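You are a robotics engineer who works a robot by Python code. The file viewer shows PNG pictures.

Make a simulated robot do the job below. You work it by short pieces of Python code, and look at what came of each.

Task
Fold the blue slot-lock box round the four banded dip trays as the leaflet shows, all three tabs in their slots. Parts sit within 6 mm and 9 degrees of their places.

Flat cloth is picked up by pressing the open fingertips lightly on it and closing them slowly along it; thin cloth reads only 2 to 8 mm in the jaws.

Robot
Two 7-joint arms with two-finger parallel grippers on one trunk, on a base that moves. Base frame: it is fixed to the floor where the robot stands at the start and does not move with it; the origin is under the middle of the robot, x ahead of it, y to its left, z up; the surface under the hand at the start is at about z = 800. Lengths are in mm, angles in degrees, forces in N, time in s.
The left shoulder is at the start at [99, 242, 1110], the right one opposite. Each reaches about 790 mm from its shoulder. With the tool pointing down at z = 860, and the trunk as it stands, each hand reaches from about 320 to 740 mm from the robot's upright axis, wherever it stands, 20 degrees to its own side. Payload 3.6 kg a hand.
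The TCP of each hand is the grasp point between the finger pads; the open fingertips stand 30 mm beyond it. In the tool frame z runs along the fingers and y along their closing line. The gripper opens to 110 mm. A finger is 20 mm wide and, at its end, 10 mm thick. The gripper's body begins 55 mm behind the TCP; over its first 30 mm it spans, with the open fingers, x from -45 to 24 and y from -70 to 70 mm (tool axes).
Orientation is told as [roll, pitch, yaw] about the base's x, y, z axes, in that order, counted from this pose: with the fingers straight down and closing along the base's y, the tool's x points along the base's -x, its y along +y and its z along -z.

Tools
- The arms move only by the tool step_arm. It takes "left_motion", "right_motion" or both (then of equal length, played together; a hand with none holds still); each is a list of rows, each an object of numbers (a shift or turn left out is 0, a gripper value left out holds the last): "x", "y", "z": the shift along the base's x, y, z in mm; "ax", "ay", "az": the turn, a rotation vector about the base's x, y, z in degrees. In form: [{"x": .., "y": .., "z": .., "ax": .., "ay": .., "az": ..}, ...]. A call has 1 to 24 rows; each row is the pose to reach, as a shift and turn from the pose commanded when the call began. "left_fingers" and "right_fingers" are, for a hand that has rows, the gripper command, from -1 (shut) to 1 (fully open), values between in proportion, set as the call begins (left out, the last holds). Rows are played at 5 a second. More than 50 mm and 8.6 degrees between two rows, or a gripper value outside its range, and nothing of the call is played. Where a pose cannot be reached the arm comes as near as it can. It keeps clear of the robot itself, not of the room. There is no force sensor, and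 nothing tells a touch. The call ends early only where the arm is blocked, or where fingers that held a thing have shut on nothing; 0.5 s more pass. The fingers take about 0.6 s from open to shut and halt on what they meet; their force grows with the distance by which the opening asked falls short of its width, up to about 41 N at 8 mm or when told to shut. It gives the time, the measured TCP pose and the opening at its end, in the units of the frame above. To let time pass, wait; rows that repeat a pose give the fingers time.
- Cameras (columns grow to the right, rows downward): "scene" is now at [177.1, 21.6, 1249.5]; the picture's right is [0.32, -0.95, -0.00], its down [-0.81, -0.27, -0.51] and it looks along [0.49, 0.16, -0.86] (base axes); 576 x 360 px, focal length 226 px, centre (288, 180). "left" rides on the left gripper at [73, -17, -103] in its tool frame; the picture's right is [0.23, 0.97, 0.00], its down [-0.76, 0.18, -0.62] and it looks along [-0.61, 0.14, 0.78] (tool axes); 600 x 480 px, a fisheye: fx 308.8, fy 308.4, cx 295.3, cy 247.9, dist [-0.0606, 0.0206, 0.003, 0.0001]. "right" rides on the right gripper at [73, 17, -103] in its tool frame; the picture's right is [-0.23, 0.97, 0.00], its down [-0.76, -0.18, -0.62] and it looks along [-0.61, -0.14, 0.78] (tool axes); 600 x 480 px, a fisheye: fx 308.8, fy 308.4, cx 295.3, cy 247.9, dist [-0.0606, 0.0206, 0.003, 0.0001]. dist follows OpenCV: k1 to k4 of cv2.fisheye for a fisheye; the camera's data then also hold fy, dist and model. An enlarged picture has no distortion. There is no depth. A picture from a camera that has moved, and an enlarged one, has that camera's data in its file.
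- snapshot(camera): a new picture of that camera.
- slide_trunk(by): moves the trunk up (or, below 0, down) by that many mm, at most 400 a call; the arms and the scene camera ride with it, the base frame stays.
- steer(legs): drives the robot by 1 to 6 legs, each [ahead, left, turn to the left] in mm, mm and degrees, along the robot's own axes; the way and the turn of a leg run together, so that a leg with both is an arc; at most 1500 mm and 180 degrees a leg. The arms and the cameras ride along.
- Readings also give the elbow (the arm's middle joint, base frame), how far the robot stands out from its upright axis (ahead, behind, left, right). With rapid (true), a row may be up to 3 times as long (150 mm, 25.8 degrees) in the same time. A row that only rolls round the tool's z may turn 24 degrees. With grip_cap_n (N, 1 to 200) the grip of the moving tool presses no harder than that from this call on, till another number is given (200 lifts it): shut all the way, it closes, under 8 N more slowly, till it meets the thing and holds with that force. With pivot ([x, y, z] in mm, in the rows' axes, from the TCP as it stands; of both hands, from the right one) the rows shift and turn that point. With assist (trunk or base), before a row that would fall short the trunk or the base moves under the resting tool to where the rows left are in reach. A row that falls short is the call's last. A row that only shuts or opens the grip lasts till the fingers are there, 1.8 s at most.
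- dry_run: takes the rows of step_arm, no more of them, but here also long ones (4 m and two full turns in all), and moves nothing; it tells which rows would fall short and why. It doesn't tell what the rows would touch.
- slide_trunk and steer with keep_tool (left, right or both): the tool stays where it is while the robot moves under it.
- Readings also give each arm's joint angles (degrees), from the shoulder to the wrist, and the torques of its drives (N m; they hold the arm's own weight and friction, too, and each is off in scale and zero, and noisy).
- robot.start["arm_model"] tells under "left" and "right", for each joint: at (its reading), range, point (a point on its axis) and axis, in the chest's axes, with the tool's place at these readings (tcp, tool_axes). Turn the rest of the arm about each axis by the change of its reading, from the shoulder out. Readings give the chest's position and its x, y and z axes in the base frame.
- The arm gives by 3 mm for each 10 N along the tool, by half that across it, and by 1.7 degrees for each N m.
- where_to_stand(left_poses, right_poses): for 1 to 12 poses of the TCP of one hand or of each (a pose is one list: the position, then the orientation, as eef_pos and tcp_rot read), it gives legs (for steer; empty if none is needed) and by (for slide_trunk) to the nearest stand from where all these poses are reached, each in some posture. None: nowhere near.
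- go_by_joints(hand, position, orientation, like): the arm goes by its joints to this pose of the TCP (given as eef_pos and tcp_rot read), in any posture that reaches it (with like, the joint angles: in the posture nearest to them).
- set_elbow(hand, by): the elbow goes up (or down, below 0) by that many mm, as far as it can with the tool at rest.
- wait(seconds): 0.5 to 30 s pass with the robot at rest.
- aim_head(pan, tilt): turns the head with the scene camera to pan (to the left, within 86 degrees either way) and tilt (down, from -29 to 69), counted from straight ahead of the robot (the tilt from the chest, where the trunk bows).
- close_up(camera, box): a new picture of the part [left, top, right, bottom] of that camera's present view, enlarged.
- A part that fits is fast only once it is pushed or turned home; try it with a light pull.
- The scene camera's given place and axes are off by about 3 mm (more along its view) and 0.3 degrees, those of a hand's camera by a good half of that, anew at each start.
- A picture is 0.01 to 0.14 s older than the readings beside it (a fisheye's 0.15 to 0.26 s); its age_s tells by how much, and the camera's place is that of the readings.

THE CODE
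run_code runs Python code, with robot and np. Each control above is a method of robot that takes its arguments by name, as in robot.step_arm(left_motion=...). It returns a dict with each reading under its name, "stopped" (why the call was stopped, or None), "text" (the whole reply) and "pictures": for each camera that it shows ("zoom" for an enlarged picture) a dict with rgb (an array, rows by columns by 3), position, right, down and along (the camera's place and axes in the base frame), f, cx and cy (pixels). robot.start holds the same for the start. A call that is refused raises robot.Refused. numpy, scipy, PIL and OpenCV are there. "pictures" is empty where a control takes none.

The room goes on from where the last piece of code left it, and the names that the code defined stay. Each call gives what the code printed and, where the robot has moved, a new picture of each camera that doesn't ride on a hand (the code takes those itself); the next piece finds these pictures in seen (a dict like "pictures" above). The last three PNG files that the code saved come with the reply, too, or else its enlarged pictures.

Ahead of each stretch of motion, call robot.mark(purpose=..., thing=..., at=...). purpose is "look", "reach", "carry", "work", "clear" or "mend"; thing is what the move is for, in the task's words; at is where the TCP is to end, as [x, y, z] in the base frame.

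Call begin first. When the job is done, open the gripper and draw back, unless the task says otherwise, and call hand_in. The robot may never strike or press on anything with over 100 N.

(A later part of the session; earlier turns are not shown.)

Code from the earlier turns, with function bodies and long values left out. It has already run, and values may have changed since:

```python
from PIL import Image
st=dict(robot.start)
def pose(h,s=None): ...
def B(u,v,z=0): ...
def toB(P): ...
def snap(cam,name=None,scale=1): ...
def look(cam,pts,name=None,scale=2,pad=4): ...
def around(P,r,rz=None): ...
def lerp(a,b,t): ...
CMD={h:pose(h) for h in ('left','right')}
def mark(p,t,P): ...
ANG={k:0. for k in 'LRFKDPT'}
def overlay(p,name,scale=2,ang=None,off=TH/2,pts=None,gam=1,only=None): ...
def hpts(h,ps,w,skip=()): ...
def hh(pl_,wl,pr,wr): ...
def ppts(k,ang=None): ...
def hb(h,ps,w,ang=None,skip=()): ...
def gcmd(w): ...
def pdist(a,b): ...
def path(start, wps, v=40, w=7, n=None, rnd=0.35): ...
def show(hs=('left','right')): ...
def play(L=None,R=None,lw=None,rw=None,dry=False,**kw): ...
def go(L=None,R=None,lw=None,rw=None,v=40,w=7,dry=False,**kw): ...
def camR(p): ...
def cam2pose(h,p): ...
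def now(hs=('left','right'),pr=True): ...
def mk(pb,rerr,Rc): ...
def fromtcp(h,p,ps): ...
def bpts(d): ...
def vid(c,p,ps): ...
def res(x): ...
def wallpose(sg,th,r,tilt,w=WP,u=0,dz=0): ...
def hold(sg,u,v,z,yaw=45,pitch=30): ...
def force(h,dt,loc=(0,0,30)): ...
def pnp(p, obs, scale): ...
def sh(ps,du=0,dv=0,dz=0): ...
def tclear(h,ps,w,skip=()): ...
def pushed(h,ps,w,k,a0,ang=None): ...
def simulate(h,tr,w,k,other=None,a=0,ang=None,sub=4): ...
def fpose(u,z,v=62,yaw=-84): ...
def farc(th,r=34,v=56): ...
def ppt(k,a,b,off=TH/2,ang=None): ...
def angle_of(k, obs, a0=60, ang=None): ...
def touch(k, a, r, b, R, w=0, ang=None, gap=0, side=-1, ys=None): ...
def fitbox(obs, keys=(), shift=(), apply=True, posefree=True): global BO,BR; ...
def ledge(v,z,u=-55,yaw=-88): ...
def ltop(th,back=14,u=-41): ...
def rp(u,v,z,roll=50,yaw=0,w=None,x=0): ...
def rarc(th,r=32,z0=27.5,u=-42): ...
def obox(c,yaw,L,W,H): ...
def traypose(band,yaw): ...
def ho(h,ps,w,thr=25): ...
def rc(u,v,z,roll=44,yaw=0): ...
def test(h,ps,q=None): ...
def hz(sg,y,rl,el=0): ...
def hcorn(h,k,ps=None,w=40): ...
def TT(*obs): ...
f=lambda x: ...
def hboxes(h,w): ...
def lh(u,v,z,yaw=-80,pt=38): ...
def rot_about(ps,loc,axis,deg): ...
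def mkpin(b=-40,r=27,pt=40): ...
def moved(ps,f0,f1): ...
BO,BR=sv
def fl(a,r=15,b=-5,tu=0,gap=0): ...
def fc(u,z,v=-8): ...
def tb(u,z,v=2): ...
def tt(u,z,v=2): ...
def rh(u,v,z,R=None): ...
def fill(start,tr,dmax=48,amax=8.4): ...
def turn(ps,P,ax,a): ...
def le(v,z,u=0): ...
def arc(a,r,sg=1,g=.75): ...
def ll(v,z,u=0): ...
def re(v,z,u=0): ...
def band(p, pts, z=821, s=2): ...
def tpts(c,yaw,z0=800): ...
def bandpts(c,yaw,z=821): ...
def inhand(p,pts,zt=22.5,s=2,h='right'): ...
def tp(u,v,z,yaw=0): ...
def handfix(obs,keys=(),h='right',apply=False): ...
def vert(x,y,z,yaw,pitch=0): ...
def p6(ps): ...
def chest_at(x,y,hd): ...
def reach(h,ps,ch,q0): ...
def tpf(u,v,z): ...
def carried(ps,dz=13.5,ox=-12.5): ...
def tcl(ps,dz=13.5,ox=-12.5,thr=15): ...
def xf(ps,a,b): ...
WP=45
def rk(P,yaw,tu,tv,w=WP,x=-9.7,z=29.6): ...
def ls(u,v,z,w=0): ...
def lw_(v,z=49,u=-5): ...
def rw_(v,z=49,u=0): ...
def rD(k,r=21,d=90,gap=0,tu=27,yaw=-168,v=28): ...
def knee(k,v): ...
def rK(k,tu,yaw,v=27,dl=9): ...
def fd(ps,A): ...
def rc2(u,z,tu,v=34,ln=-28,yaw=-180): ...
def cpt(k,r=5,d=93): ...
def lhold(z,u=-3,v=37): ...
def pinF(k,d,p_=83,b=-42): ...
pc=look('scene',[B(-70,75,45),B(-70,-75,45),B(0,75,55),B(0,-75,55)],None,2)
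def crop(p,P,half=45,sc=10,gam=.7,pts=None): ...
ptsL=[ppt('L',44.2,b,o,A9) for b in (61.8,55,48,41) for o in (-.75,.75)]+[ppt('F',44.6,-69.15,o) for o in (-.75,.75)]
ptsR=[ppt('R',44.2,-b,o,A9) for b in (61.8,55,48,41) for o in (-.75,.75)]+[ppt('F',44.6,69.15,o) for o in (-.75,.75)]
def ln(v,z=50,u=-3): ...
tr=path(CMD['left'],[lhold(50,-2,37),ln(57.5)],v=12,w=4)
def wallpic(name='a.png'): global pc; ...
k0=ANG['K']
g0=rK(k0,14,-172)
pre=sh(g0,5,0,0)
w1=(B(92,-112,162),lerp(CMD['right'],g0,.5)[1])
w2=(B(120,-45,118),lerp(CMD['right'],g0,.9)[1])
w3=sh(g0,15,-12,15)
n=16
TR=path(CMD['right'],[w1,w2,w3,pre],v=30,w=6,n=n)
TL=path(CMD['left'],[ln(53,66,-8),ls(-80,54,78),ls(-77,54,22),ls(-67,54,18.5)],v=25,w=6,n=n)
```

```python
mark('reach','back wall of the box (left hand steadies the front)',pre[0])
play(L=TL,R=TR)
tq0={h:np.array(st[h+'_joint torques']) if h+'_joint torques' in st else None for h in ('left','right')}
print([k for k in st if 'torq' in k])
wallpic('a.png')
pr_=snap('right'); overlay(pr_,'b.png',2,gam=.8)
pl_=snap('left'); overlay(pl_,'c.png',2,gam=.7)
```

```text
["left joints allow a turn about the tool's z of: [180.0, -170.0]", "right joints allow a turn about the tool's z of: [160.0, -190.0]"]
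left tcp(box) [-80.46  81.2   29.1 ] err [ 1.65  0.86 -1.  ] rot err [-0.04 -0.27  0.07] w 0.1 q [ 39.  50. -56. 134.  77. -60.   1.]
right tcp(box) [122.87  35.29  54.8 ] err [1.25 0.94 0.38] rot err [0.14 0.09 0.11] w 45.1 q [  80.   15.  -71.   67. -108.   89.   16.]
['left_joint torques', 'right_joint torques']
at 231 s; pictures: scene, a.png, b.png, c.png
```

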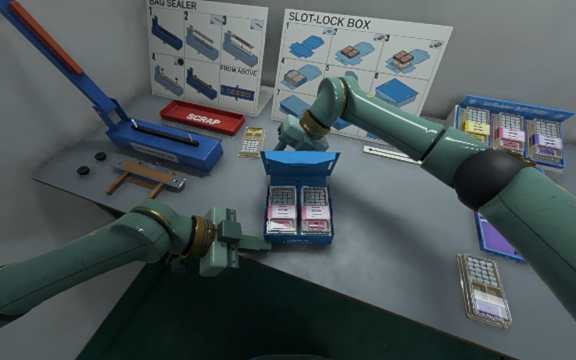

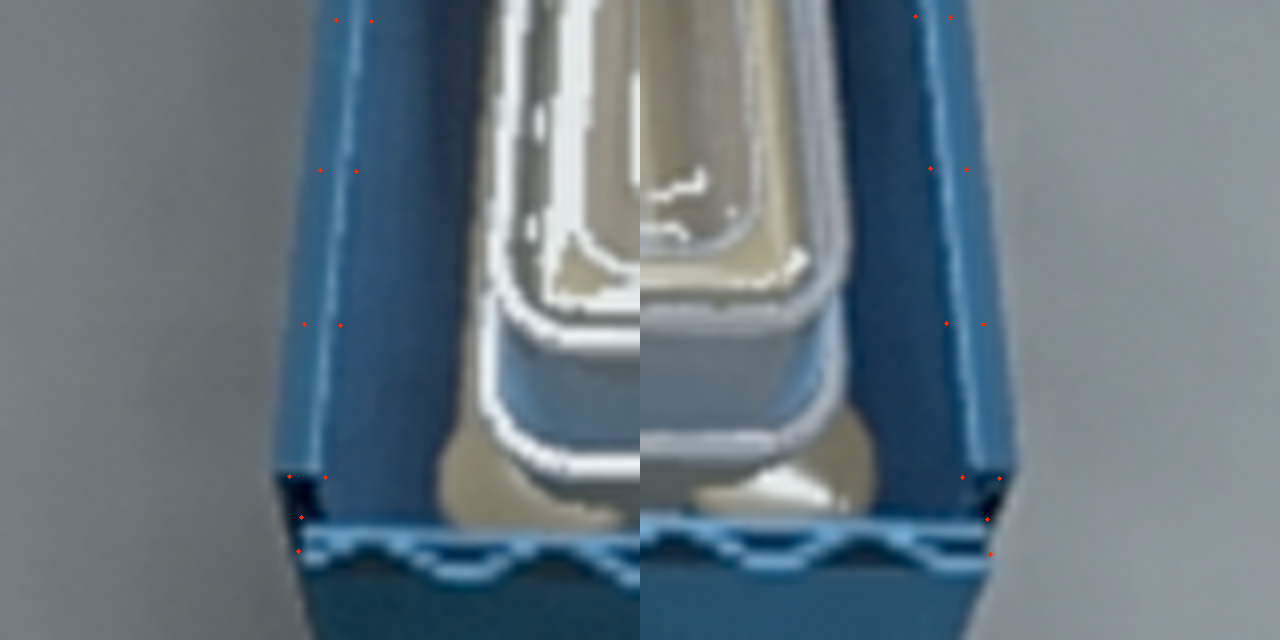

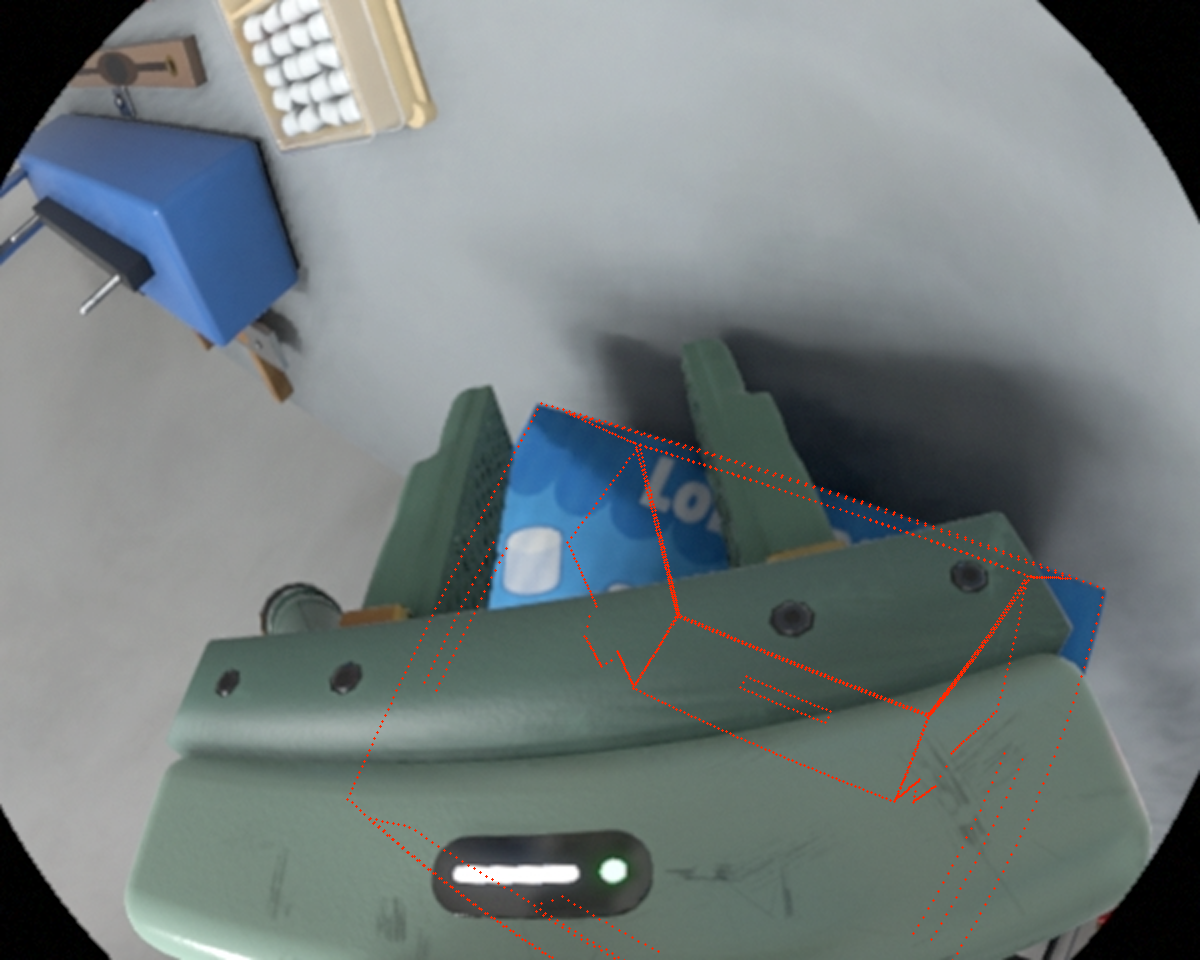

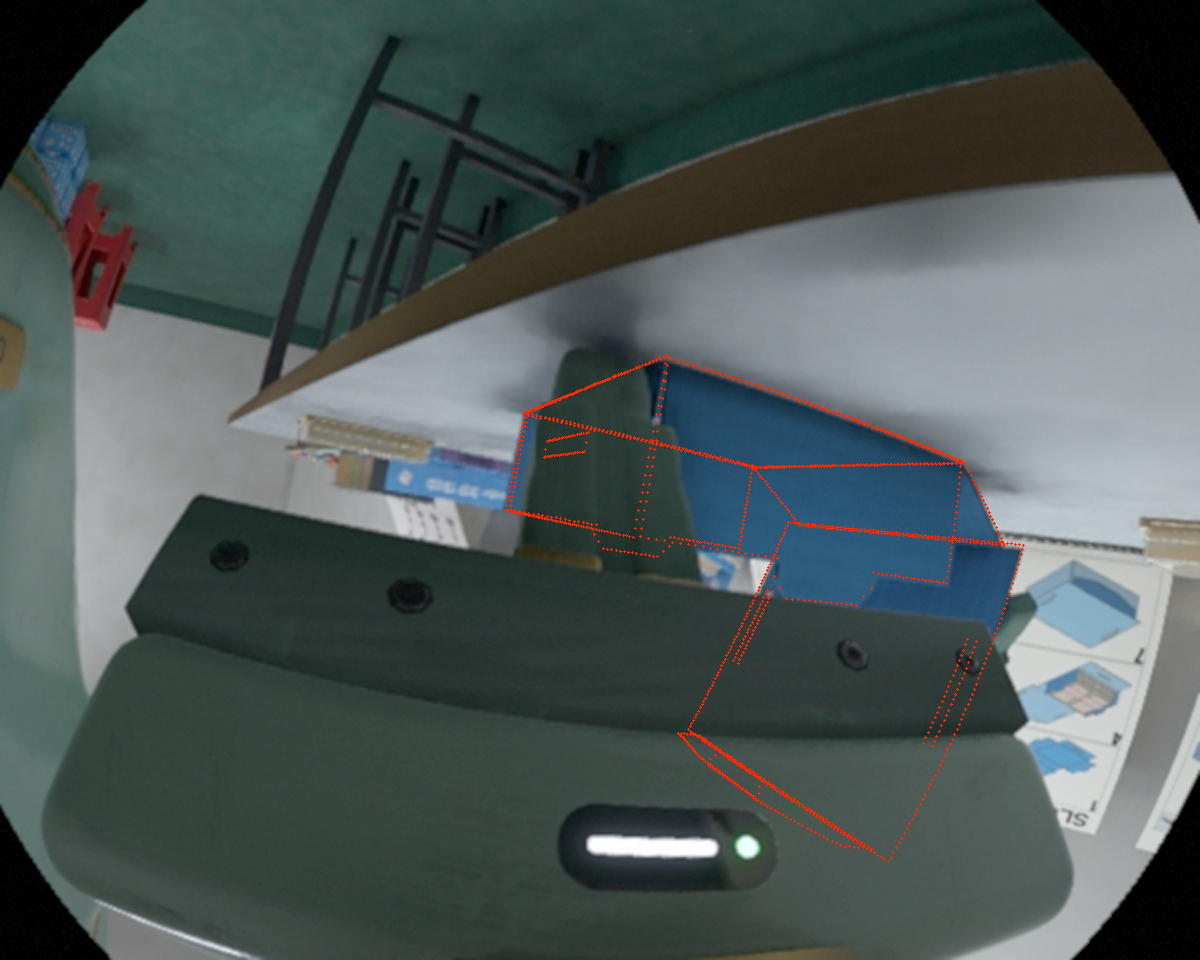

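```python
KS=[33,45,55,70,80,90,95]; TUS=[14,12,10,8,6,4,3]; YS=[-172,-170,-164,-156,-149,-140,-137]
def gK(k,pl=0): return sh(rK(k,np.interp(k,KS,TUS),np.interp(k,KS,YS)),-pl,0,0)
ks=[k0,36,40,45,50,55,59,62]
TR=[gK(k,min(2.5,1+(k-k0)*.15)) for k in ks]
for k,q in zip(ks,TR): print(round(k),toB(q[0]),fd(gK(k),{'K':k}))
mark('work','fold the back wall up',TR[-1][0])
play(R=TR)
print(force('right',np.array(st['right_joint torques'])-tq0['right'])[0],force('left',np.array(st['left_joint torques'])-tq0['left'])[0]); show(['left'])
ANG['K']=62
p2=look('scene',[B(-80,90,0),B(-80,-90,0),B(80,90,130),B(80,-90,130),B(-40,90,150),B(-40,-90,150)],None,2); overlay(p2,'a.png',2,gam=.8)
pR=snap('right'); overlay(pR,'b.png',2,gam=.8)
pL=snap('left'); overlay(pL,'c.png',2,gam=.7)
```

```text
34 [115.53  34.36  54.46] [0.2, 4.7, 5.0]
36 [113.76  34.39  56.16] [0.2, 5.0, 7.4]
40 [110.59  34.46  58.94] [0.2, 5.7, 11.6]
45 [106.59  34.53  62.2 ] [0.2, 6.3, 16.6]
50 [101.93  34.76  65.51] [0.2, 5.8, 20.6]
55 [97.   34.93 68.47] [0.2, 5.3, 24.8]
59 [93.15 35.02 70.51] [0.2, 5.5, 28.2]
62 [90.17 35.07 71.89] [0.2, 5.5, 30.8]
["right joints allow a turn about the tool's z of: [180.0, -190.0]"]
right tcp(box) [91.8  35.29 72.2 ] err [1.63 0.22 0.31] rot err [ 0.04  0.07 -0.1 ] w 45.1 q [  79.   21.  -70.   84. -113.   85.   15.]
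[-0.76  1.95 -2.17] [ 1.45 -0.28 -0.09]
left tcp(box) [-83.02  80.75  29.7 ] err [-0.92  0.41 -0.4 ] rot err [-0.04 -0.27  0.07] w 0.1 q [ 39.  50. -56. 134.  77. -60.   1.]
at 233 s; pictures: scene, a.png, b.png, c.png
```

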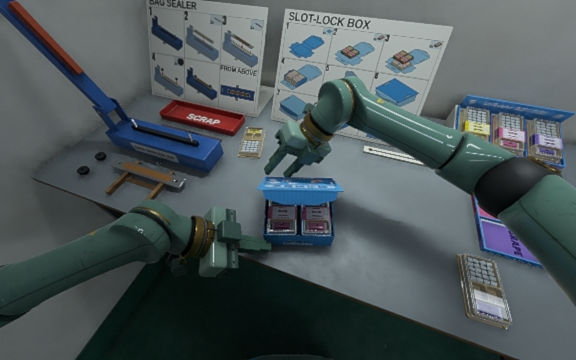

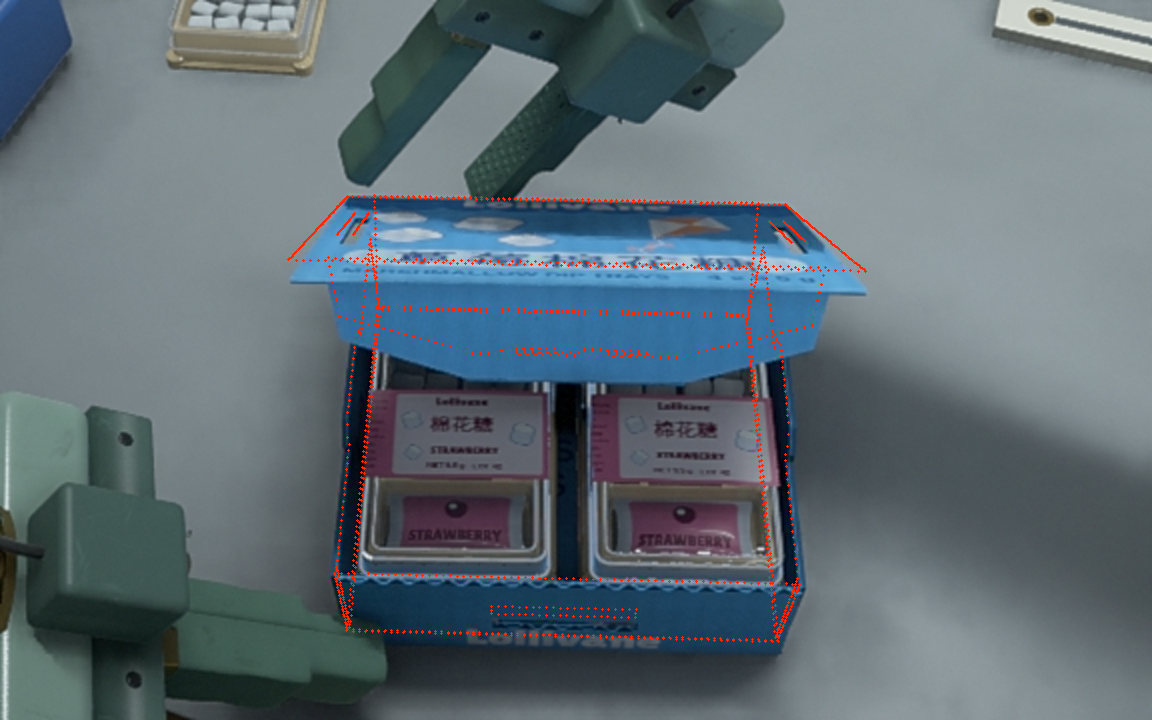

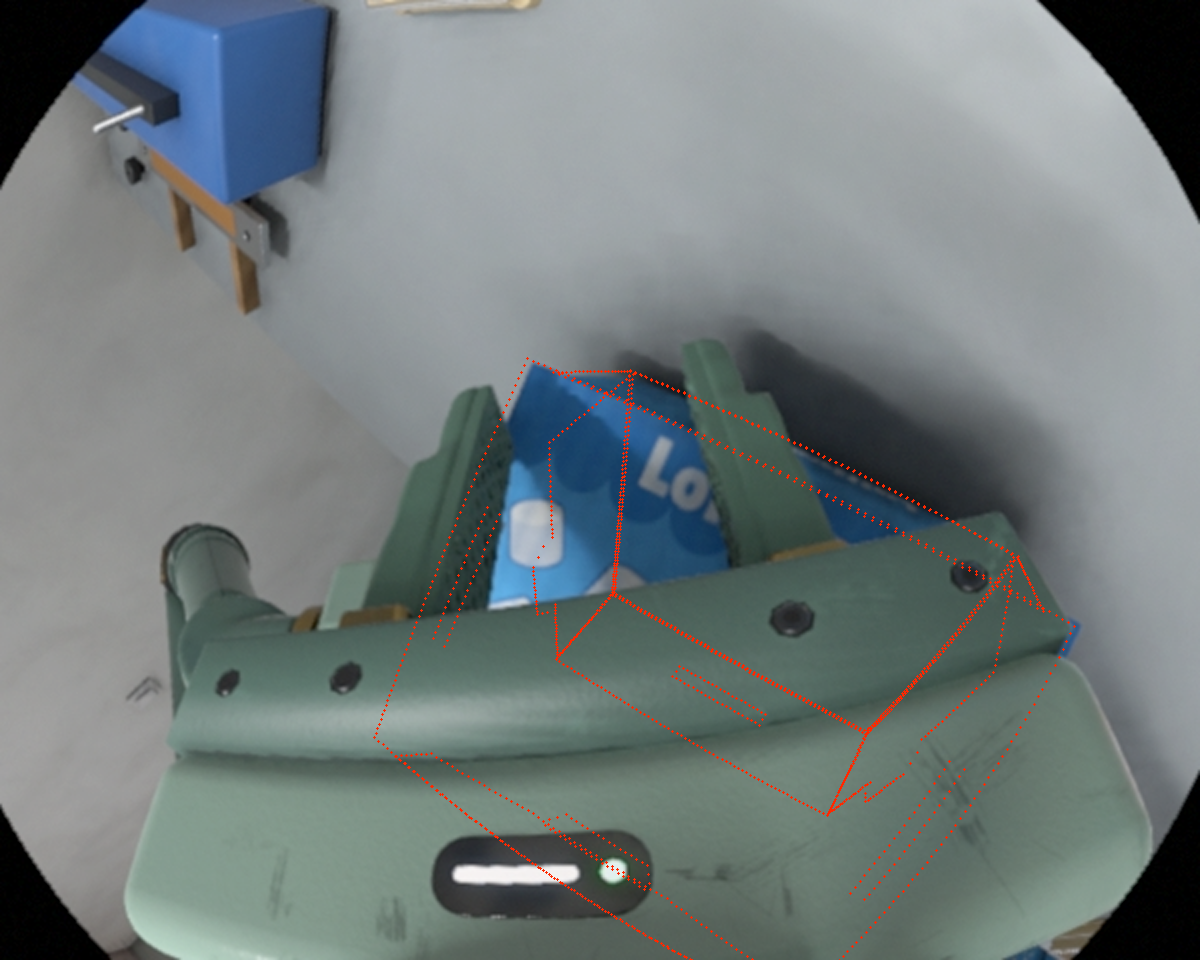

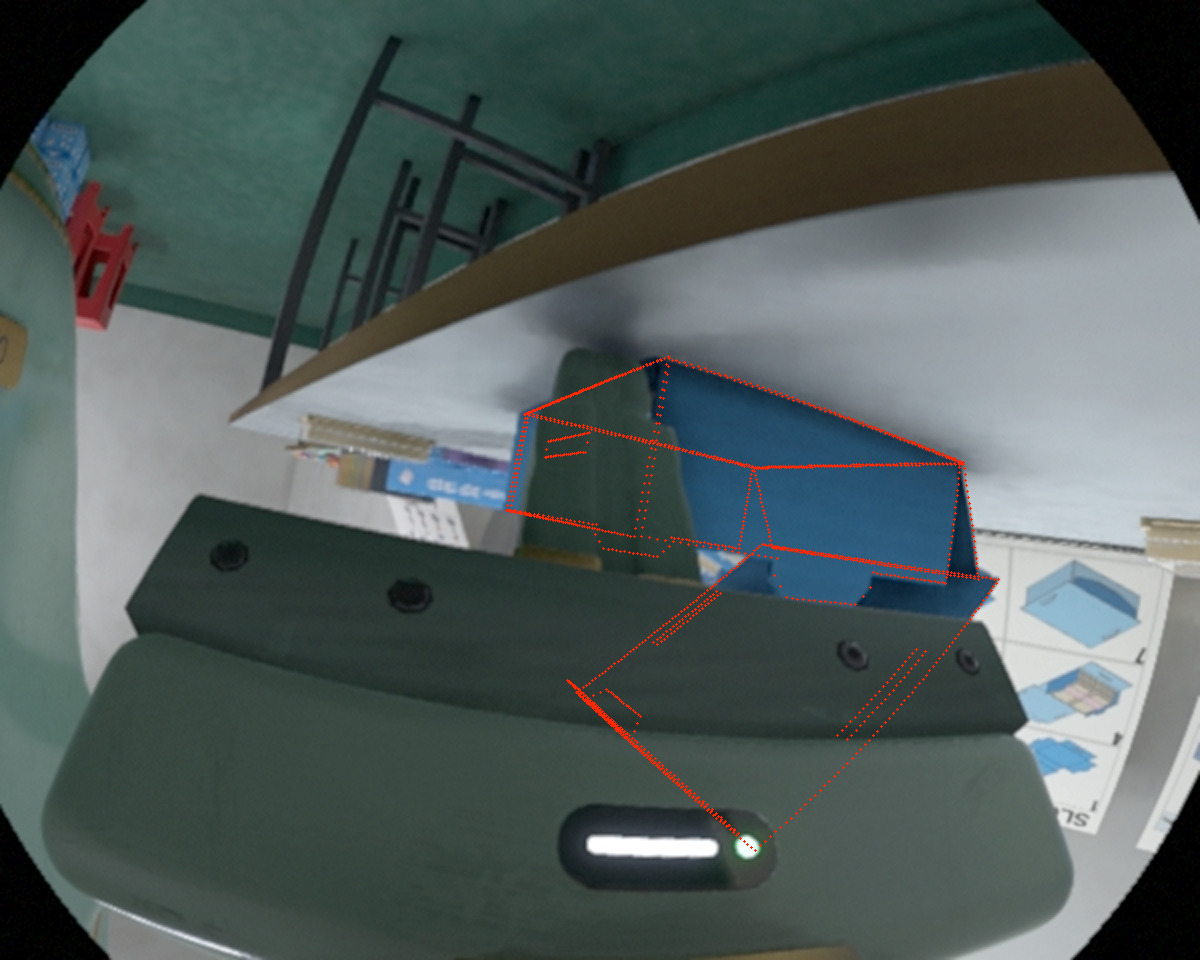

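```python
Image.fromarray(overlay(p2,None,2,only=[],gam=.7)).save('a.png')
obs=[(p2,2,'F',(44.6,-69.15,0),(334,575)),(p2,2,'F',(44.6,69.15,0),(803,585)),(p2,2,'F',(0,69.15,-.75),(781,652)),
(p2,2,'D',(131.1,79.1,0),(290,282)),(p2,2,'D',(131.1,-79.1,0),(866,294)),(p2,2,'D',(0,79.1,0),(347,198)),(p2,2,'D',(0,-79.1,0),(786,205)),
(pR,2,'D',(0,79.1,0),(533,362)),(pR,2,'D',(0,-79.1,0),(1082,622)),(p2,2,'P',(25.5,28,0),(469,378)),(p2,2,'P',(25.5,-28,0),(677,383))]
BO0,BR0=BO.copy(),BR.copy()
fitbox(obs,('K','D','F','P'),('right',),apply=False)
pq=look('left',[B(-75,69,0),B(-60,69,45),B(-60,-69,45),B(-50,69,0)],'b.png',2)
pq2=look('left',[B(40,69,0),B(90,79,45),B(10,69,55),B(70,69,0)],'c.png',2)
```

```text
shift [-2.46 -0.17  0.  ] yaw 22.7 {'K': 59.4, 'D': 79.9, 'F': 92.1, 'P': 67.7} cam [[-0.25  1.6   0.36]] res mm [0.44 0.59 0.29 0.23 0.44 0.08 0.37 0.79 0.84 0.93 0.39]
at 233 s; pictures: a.png, b.png, c.png
```

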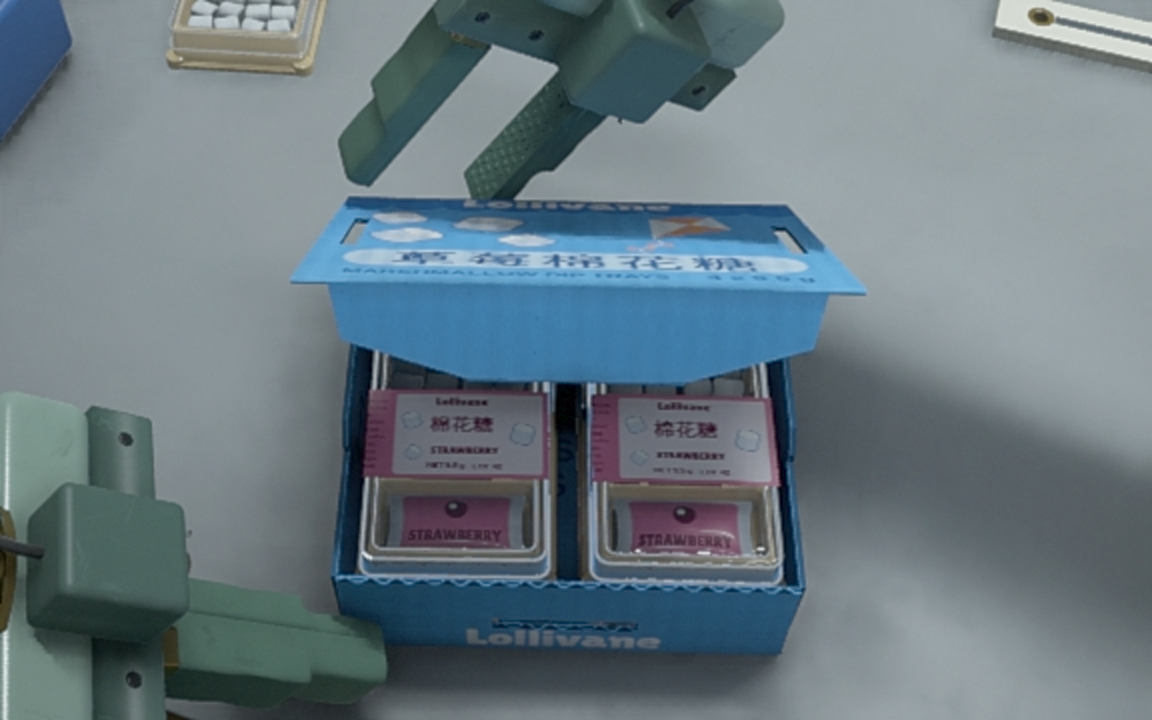

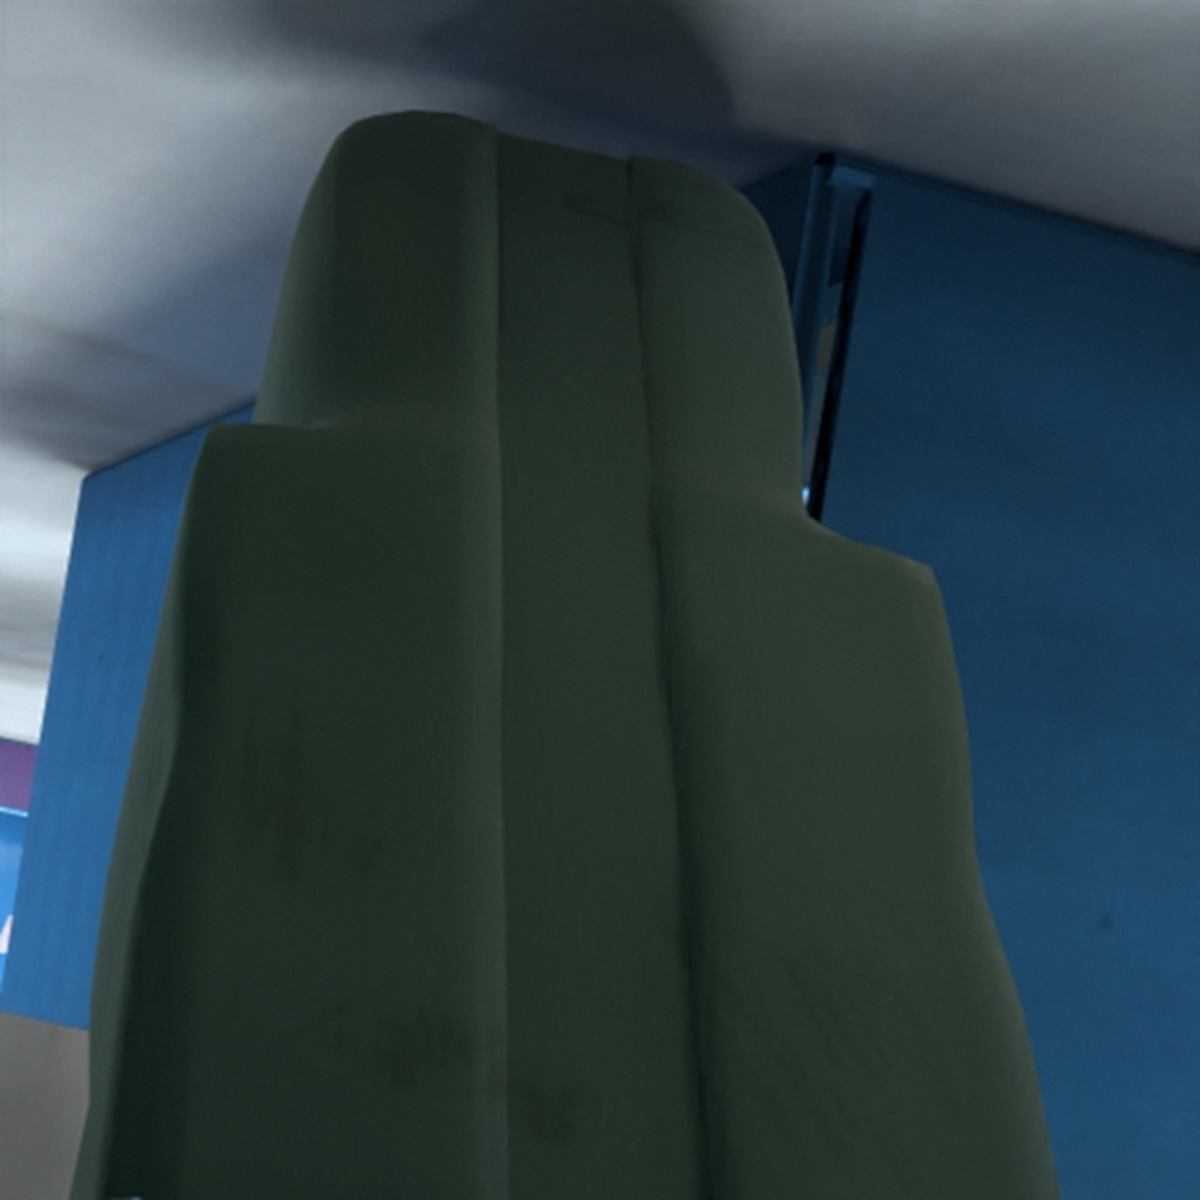

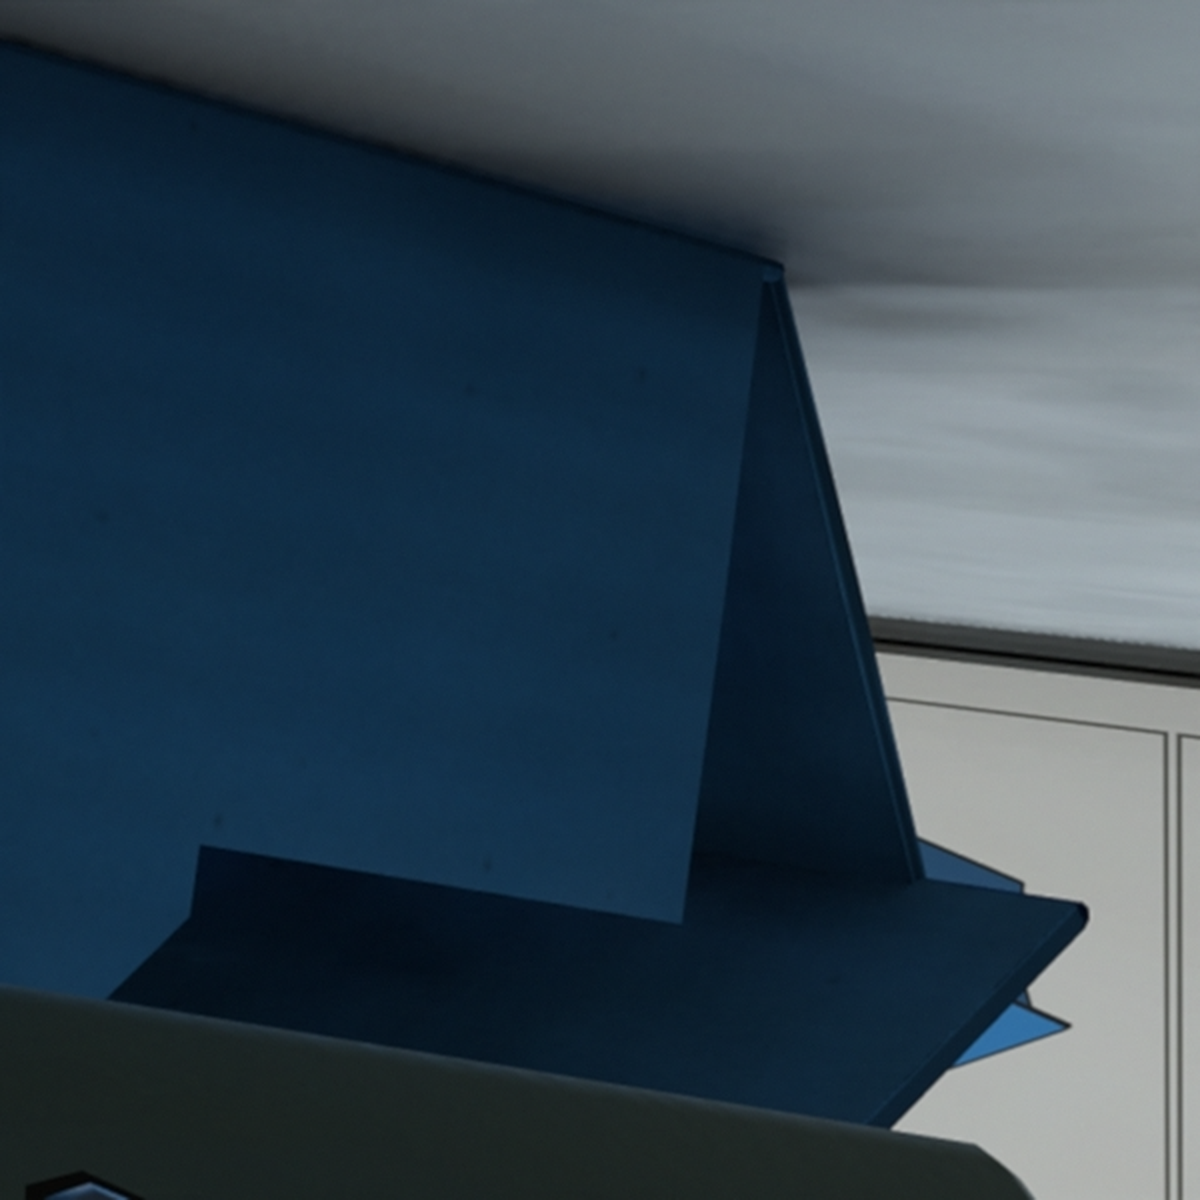

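```python
fitbox(obs[:9],('K','D','F'),('right',)); ANG['P']=83
yb=np.degrees(np.arctan2(BR[1,0],BR[0,0]))
KS=[33,45,59.4,70,80,90,95]; TUS=[14,12,9,6,3,0,0]; YS=[-172,-170,-160.3,-153,-145,-137,-135]
print('offset now',(CMD['right'][0]-gK(ANG['K'])[0])@BR, fd(pose('right'),{}))
ks=[62,66,70,74,78,81,83]
TR=[sh(gK(k,2.2),0,0,.3) for k in ks]
for k,q in zip(ks,TR): print(round(k),toB(q[0]),fd(gK(k),{'K':k}),toB(ppt('T',8.5,0,0,{'K':k,'D':83})),hb('left',pose('left'),0,{'K':k,'D':83}))
mark('work','fold the back wall up and bring the lid over',TR[-1][0])
play(R=TR)
print(force('right',np.array(st['right_joint torques'])-tq0['right'])[0],force('left',np.array(st['left_joint torques'])-tq0['left'])[0]); show(['left'])
ANG['K']=83; ANG['D']=82.5
def views():
    global p2,pR,pL
    p2=look('scene',[B(-85,90,0),B(-85,-90,0),B(80,90,80),B(80,-90,80)],None,2); overlay(p2,'a.png',2,gam=.8)
    pR=snap('right'); overlay(pR,'b.png',2,gam=.8)
    pL=snap('left'); overlay(pL,'c.png',2,gam=.7)
views()
```

```text
shift [-2.49 -0.35  0.  ] yaw 22.75 {'K': 59.3, 'D': 80.0, 'F': 92.2} cam [[-0.23  1.47  0.32]] res mm [0.68 0.35 0.12 0.33 0.35 0.2  0.26 0.74 0.78]
offset now [-1.8   0.01  1.08] [0.1, 7.4, 34.2]
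62 [89.3  35.11 72.41] [0.2, 6.2, 35.0] [-33.19  -0.    91.84] {'base': (4.1, 'f+'), 'L': (3.5, 'F+'), 'F': (1.6, 'f+')}
66 [84.64 35.12 74.08] [0.2, 6.0, 37.4] [-39.31   0.    84.88] {'base': (4.1, 'f+'), 'L': (3.5, 'F+'), 'F': (1.6, 'f+')}
70 [79.87 35.1  75.45] [0.2, 5.8, 39.0] [-44.92   0.    77.51] {'base': (4.1, 'f+'), 'L': (3.5, 'F+'), 'F': (1.6, 'f+')}
74 [74.8  35.   76.53] [0.2, 5.5, 40.5] [-50.02  -0.    69.76] {'base': (4.1, 'f+'), 'L': (3.5, 'F+'), 'F': (1.6, 'f+')}
78 [69.67 34.85 77.27] [0.2, 5.3, 41.8] [-54.55  -0.    61.68] {'base': (4.1, 'f+'), 'L': (3.5, 'F+'), 'F': (1.6, 'f+')}
81 [65.8  34.7  77.61] [0.2, 5.2, 42.5] [-57.58   0.    55.43] {'base': (4.1, 'f+'), 'L': (3.5, 'F+'), 'F': (1.6, 'f+')}
83 [63.21 34.57 77.74] [0.2, 5.2, 42.9] [-59.41  -0.    51.17] {'base': (4.1, 'f+'), 'L': (3.5, 'F+'), 'F': (1.6, 'f+')}
["right joints allow a turn about the tool's z of: [190.0, -180.0]"]
right tcp(box) [63.79 34.9  77.6 ] err [ 0.59  0.33 -0.14] rot err [-0.27 -0.04 -0.2 ] w 45.1 q [  78.   26.  -72.   97. -119.   80.    8.]
[ 0.26  2.64 -3.1 ] [ 1.81 -0.74 -0.31]
left tcp(box) [-80.22  81.41  29.8 ] err [-0.92  0.41 -0.3 ] rot err [-0.05 -0.27  0.07] w 0.1 q [ 39.  50. -56. 134.  77. -60.   1.]
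at 235 s; pictures: scene, a.png, b.png, c.png
```

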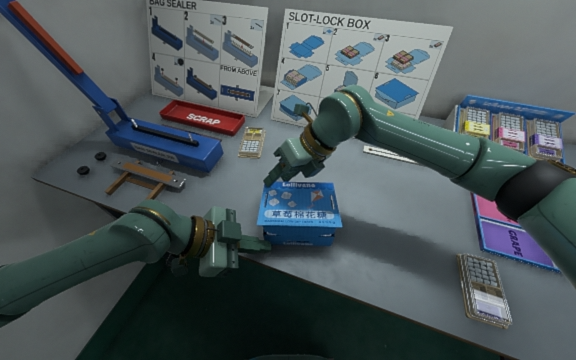

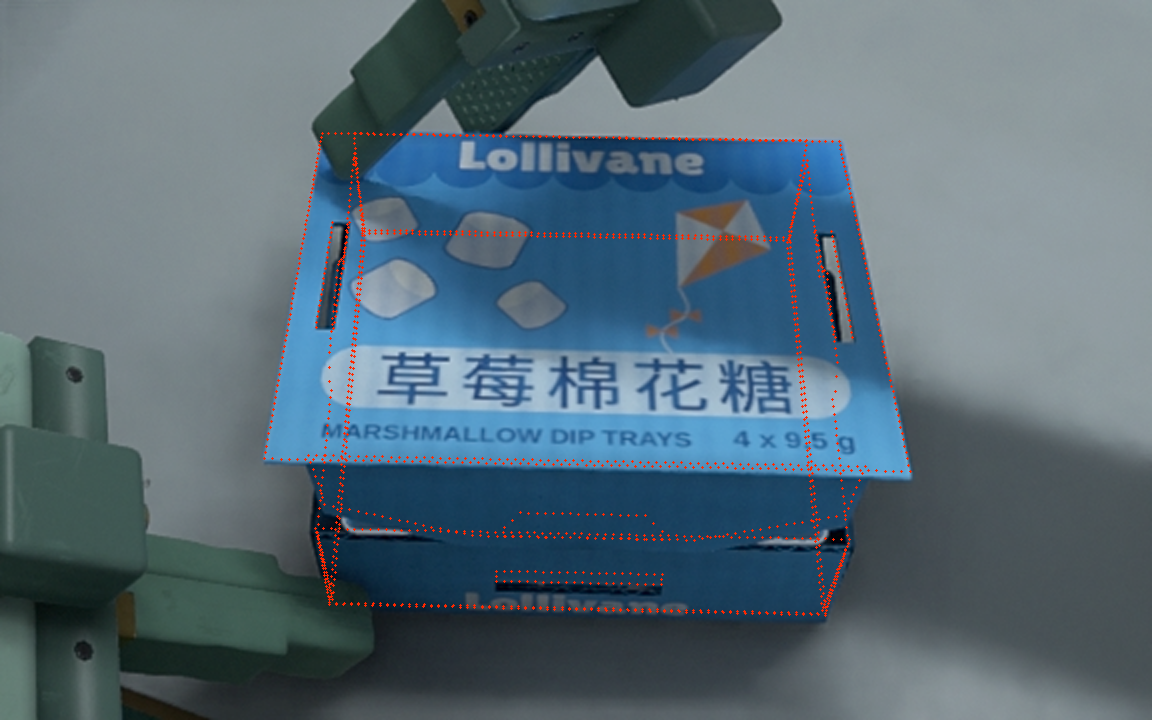

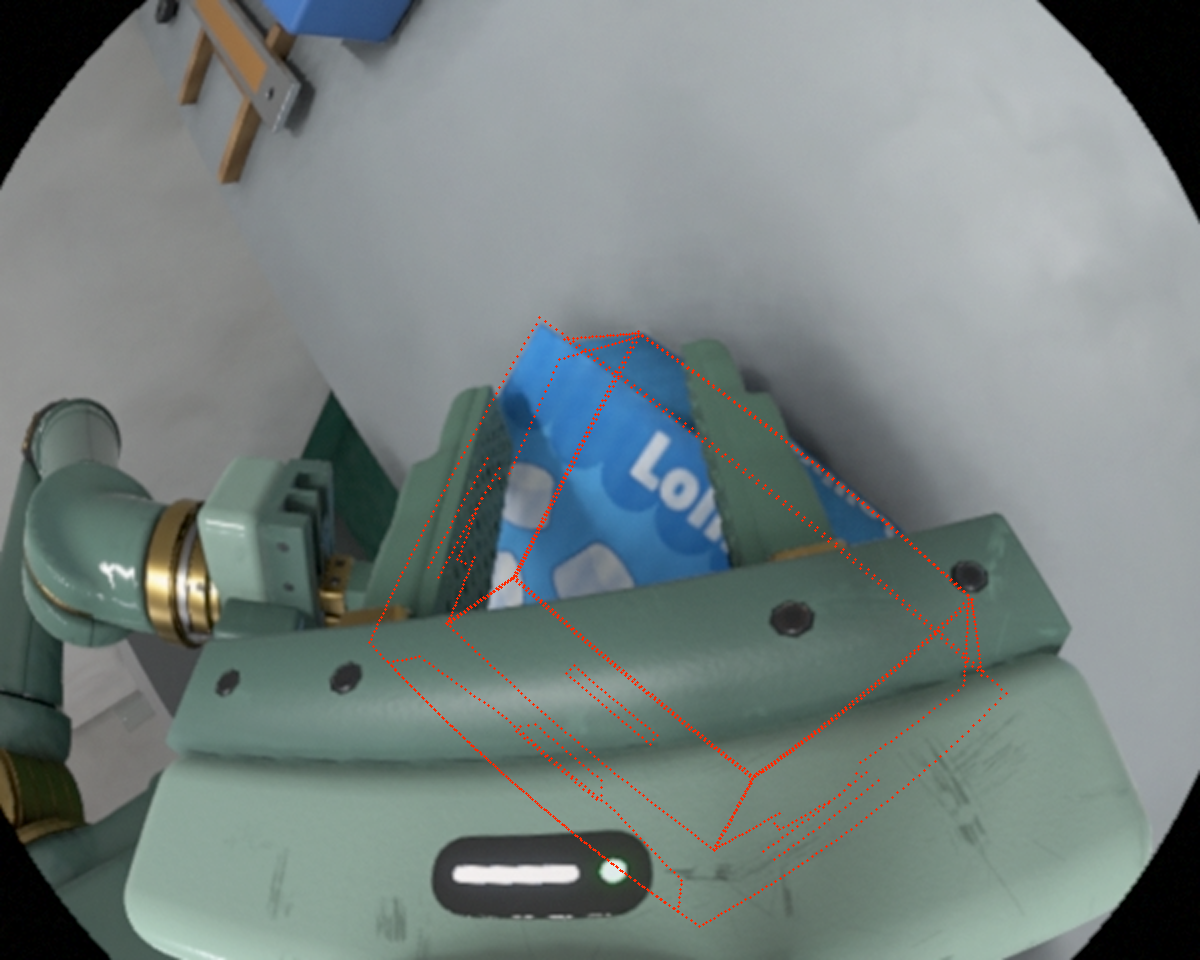

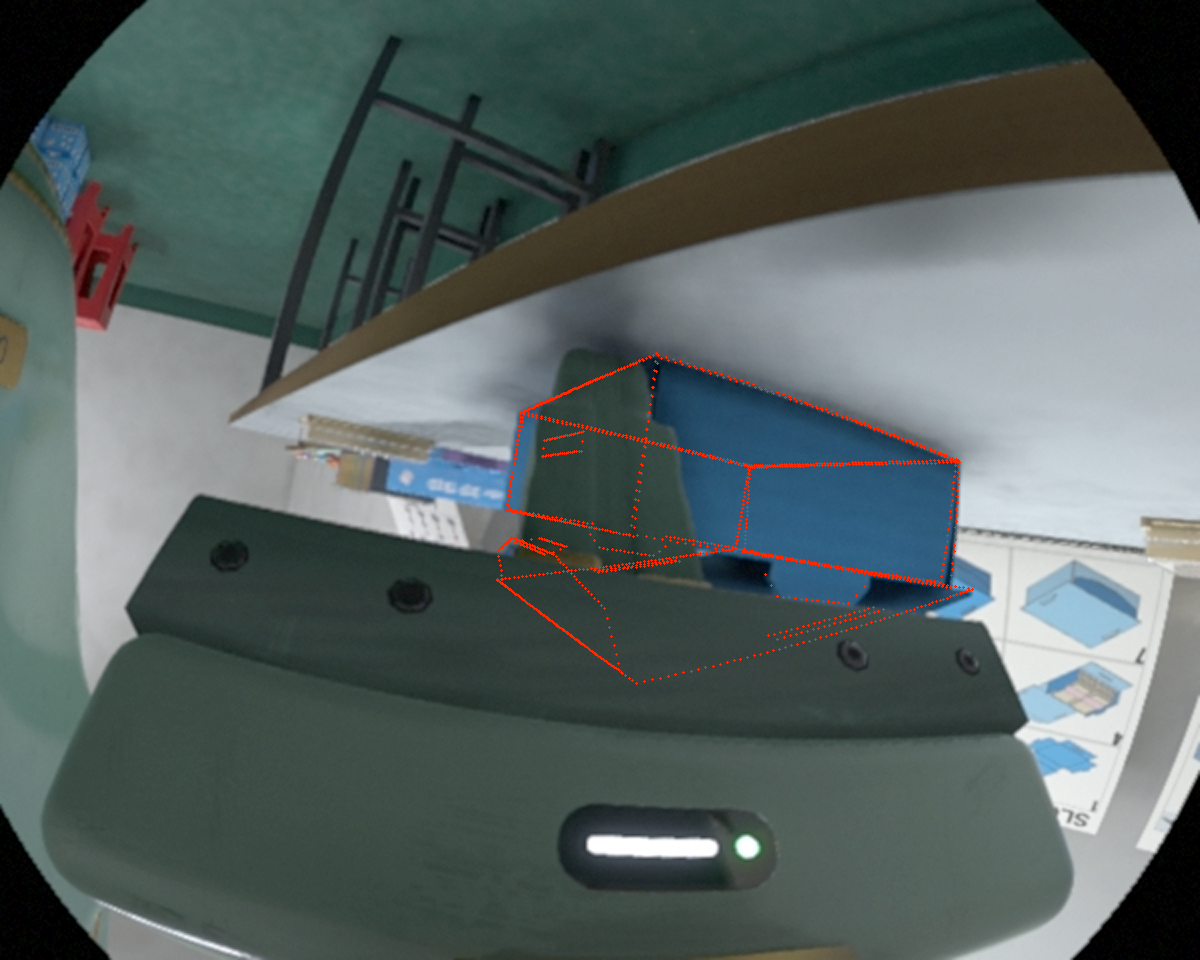

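```python
ks=[85,87,89,90,90.5]
TR=[sh(gK(k,2.6),0,0,.3) for k in ks]
for k,q in zip(ks,TR): print(round(k),toB(q[0]),fd(gK(k),{'K':k}),toB(ppt('T',8.5,0,0,{'K':k,'D':83})),hb('left',pose('left'),0,{'K':k,'D':83}))
mark('work','fold the back wall upright, slots over the side tabs',TR[-1][0])
play(R=TR)
print(force('right',np.array(st['right_joint torques'])-tq0['right'])[0],force('left',np.array(st['left_joint torques'])-tq0['left'])[0]); show(['left'])
ANG['K']=90; ANG['D']=83
views(); Image.fromarray(overlay(p2,None,2,only=[],gam=.7)).save('b.png')
```

```text
85 [60.22 34.43 77.77] [0.2, 6.5, 43.4] [-61.1    0.    46.85] {'base': (4.2, 'f+'), 'L': (3.5, 'F+'), 'F': (1.6, 'f+')}
87 [57.64 34.28 77.73] [0.2, 6.7, 43.8] [-62.63   0.    42.48] {'base': (4.2, 'f+'), 'L': (3.5, 'F+'), 'F': (1.6, 'f+')}
89 [55.06 34.11 77.6 ] [0.2, 6.8, 44.2] [-64.01   0.    38.06] {'base': (4.2, 'f+'), 'L': (3.5, 'F+'), 'F': (1.6, 'f+')}
90 [53.77 34.02 77.5 ] [0.2, 6.8, 44.5] [-64.64   0.    35.83] {'base': (4.2, 'f+'), 'L': (3.5, 'F+'), 'F': (1.6, 'f+')}
90 [53.29 34.   77.48] [0.2, 7.0, 44.5] [-64.95   0.    34.71] {'base': (4.2, 'f+'), 'L': (3.5, 'F+'), 'F': (1.6, 'f+'), 'P': (14.7, 'F+')}
["right joints allow a turn about the tool's z of: [200.0, -180.0]"]
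right tcp(box) [55.45 34.39 77.  ] err [ 2.16  0.39 -0.48] rot err [-0.18  0.01  0.03] w 45.2 q [  79.   27.  -73.  101. -121.   78.    4.]
[-0.7   2.58 -2.07] [1.36 0.41 0.74]
left tcp(box) [-80.13  81.37  29.7 ] err [-0.82  0.37 -0.4 ] rot err [-0.05 -0.27  0.07] w 0.1 q [ 39.  50. -56. 134.  77. -60.   1.]
at 236 s; pictures: scene, a.png, c.png, b.png
```

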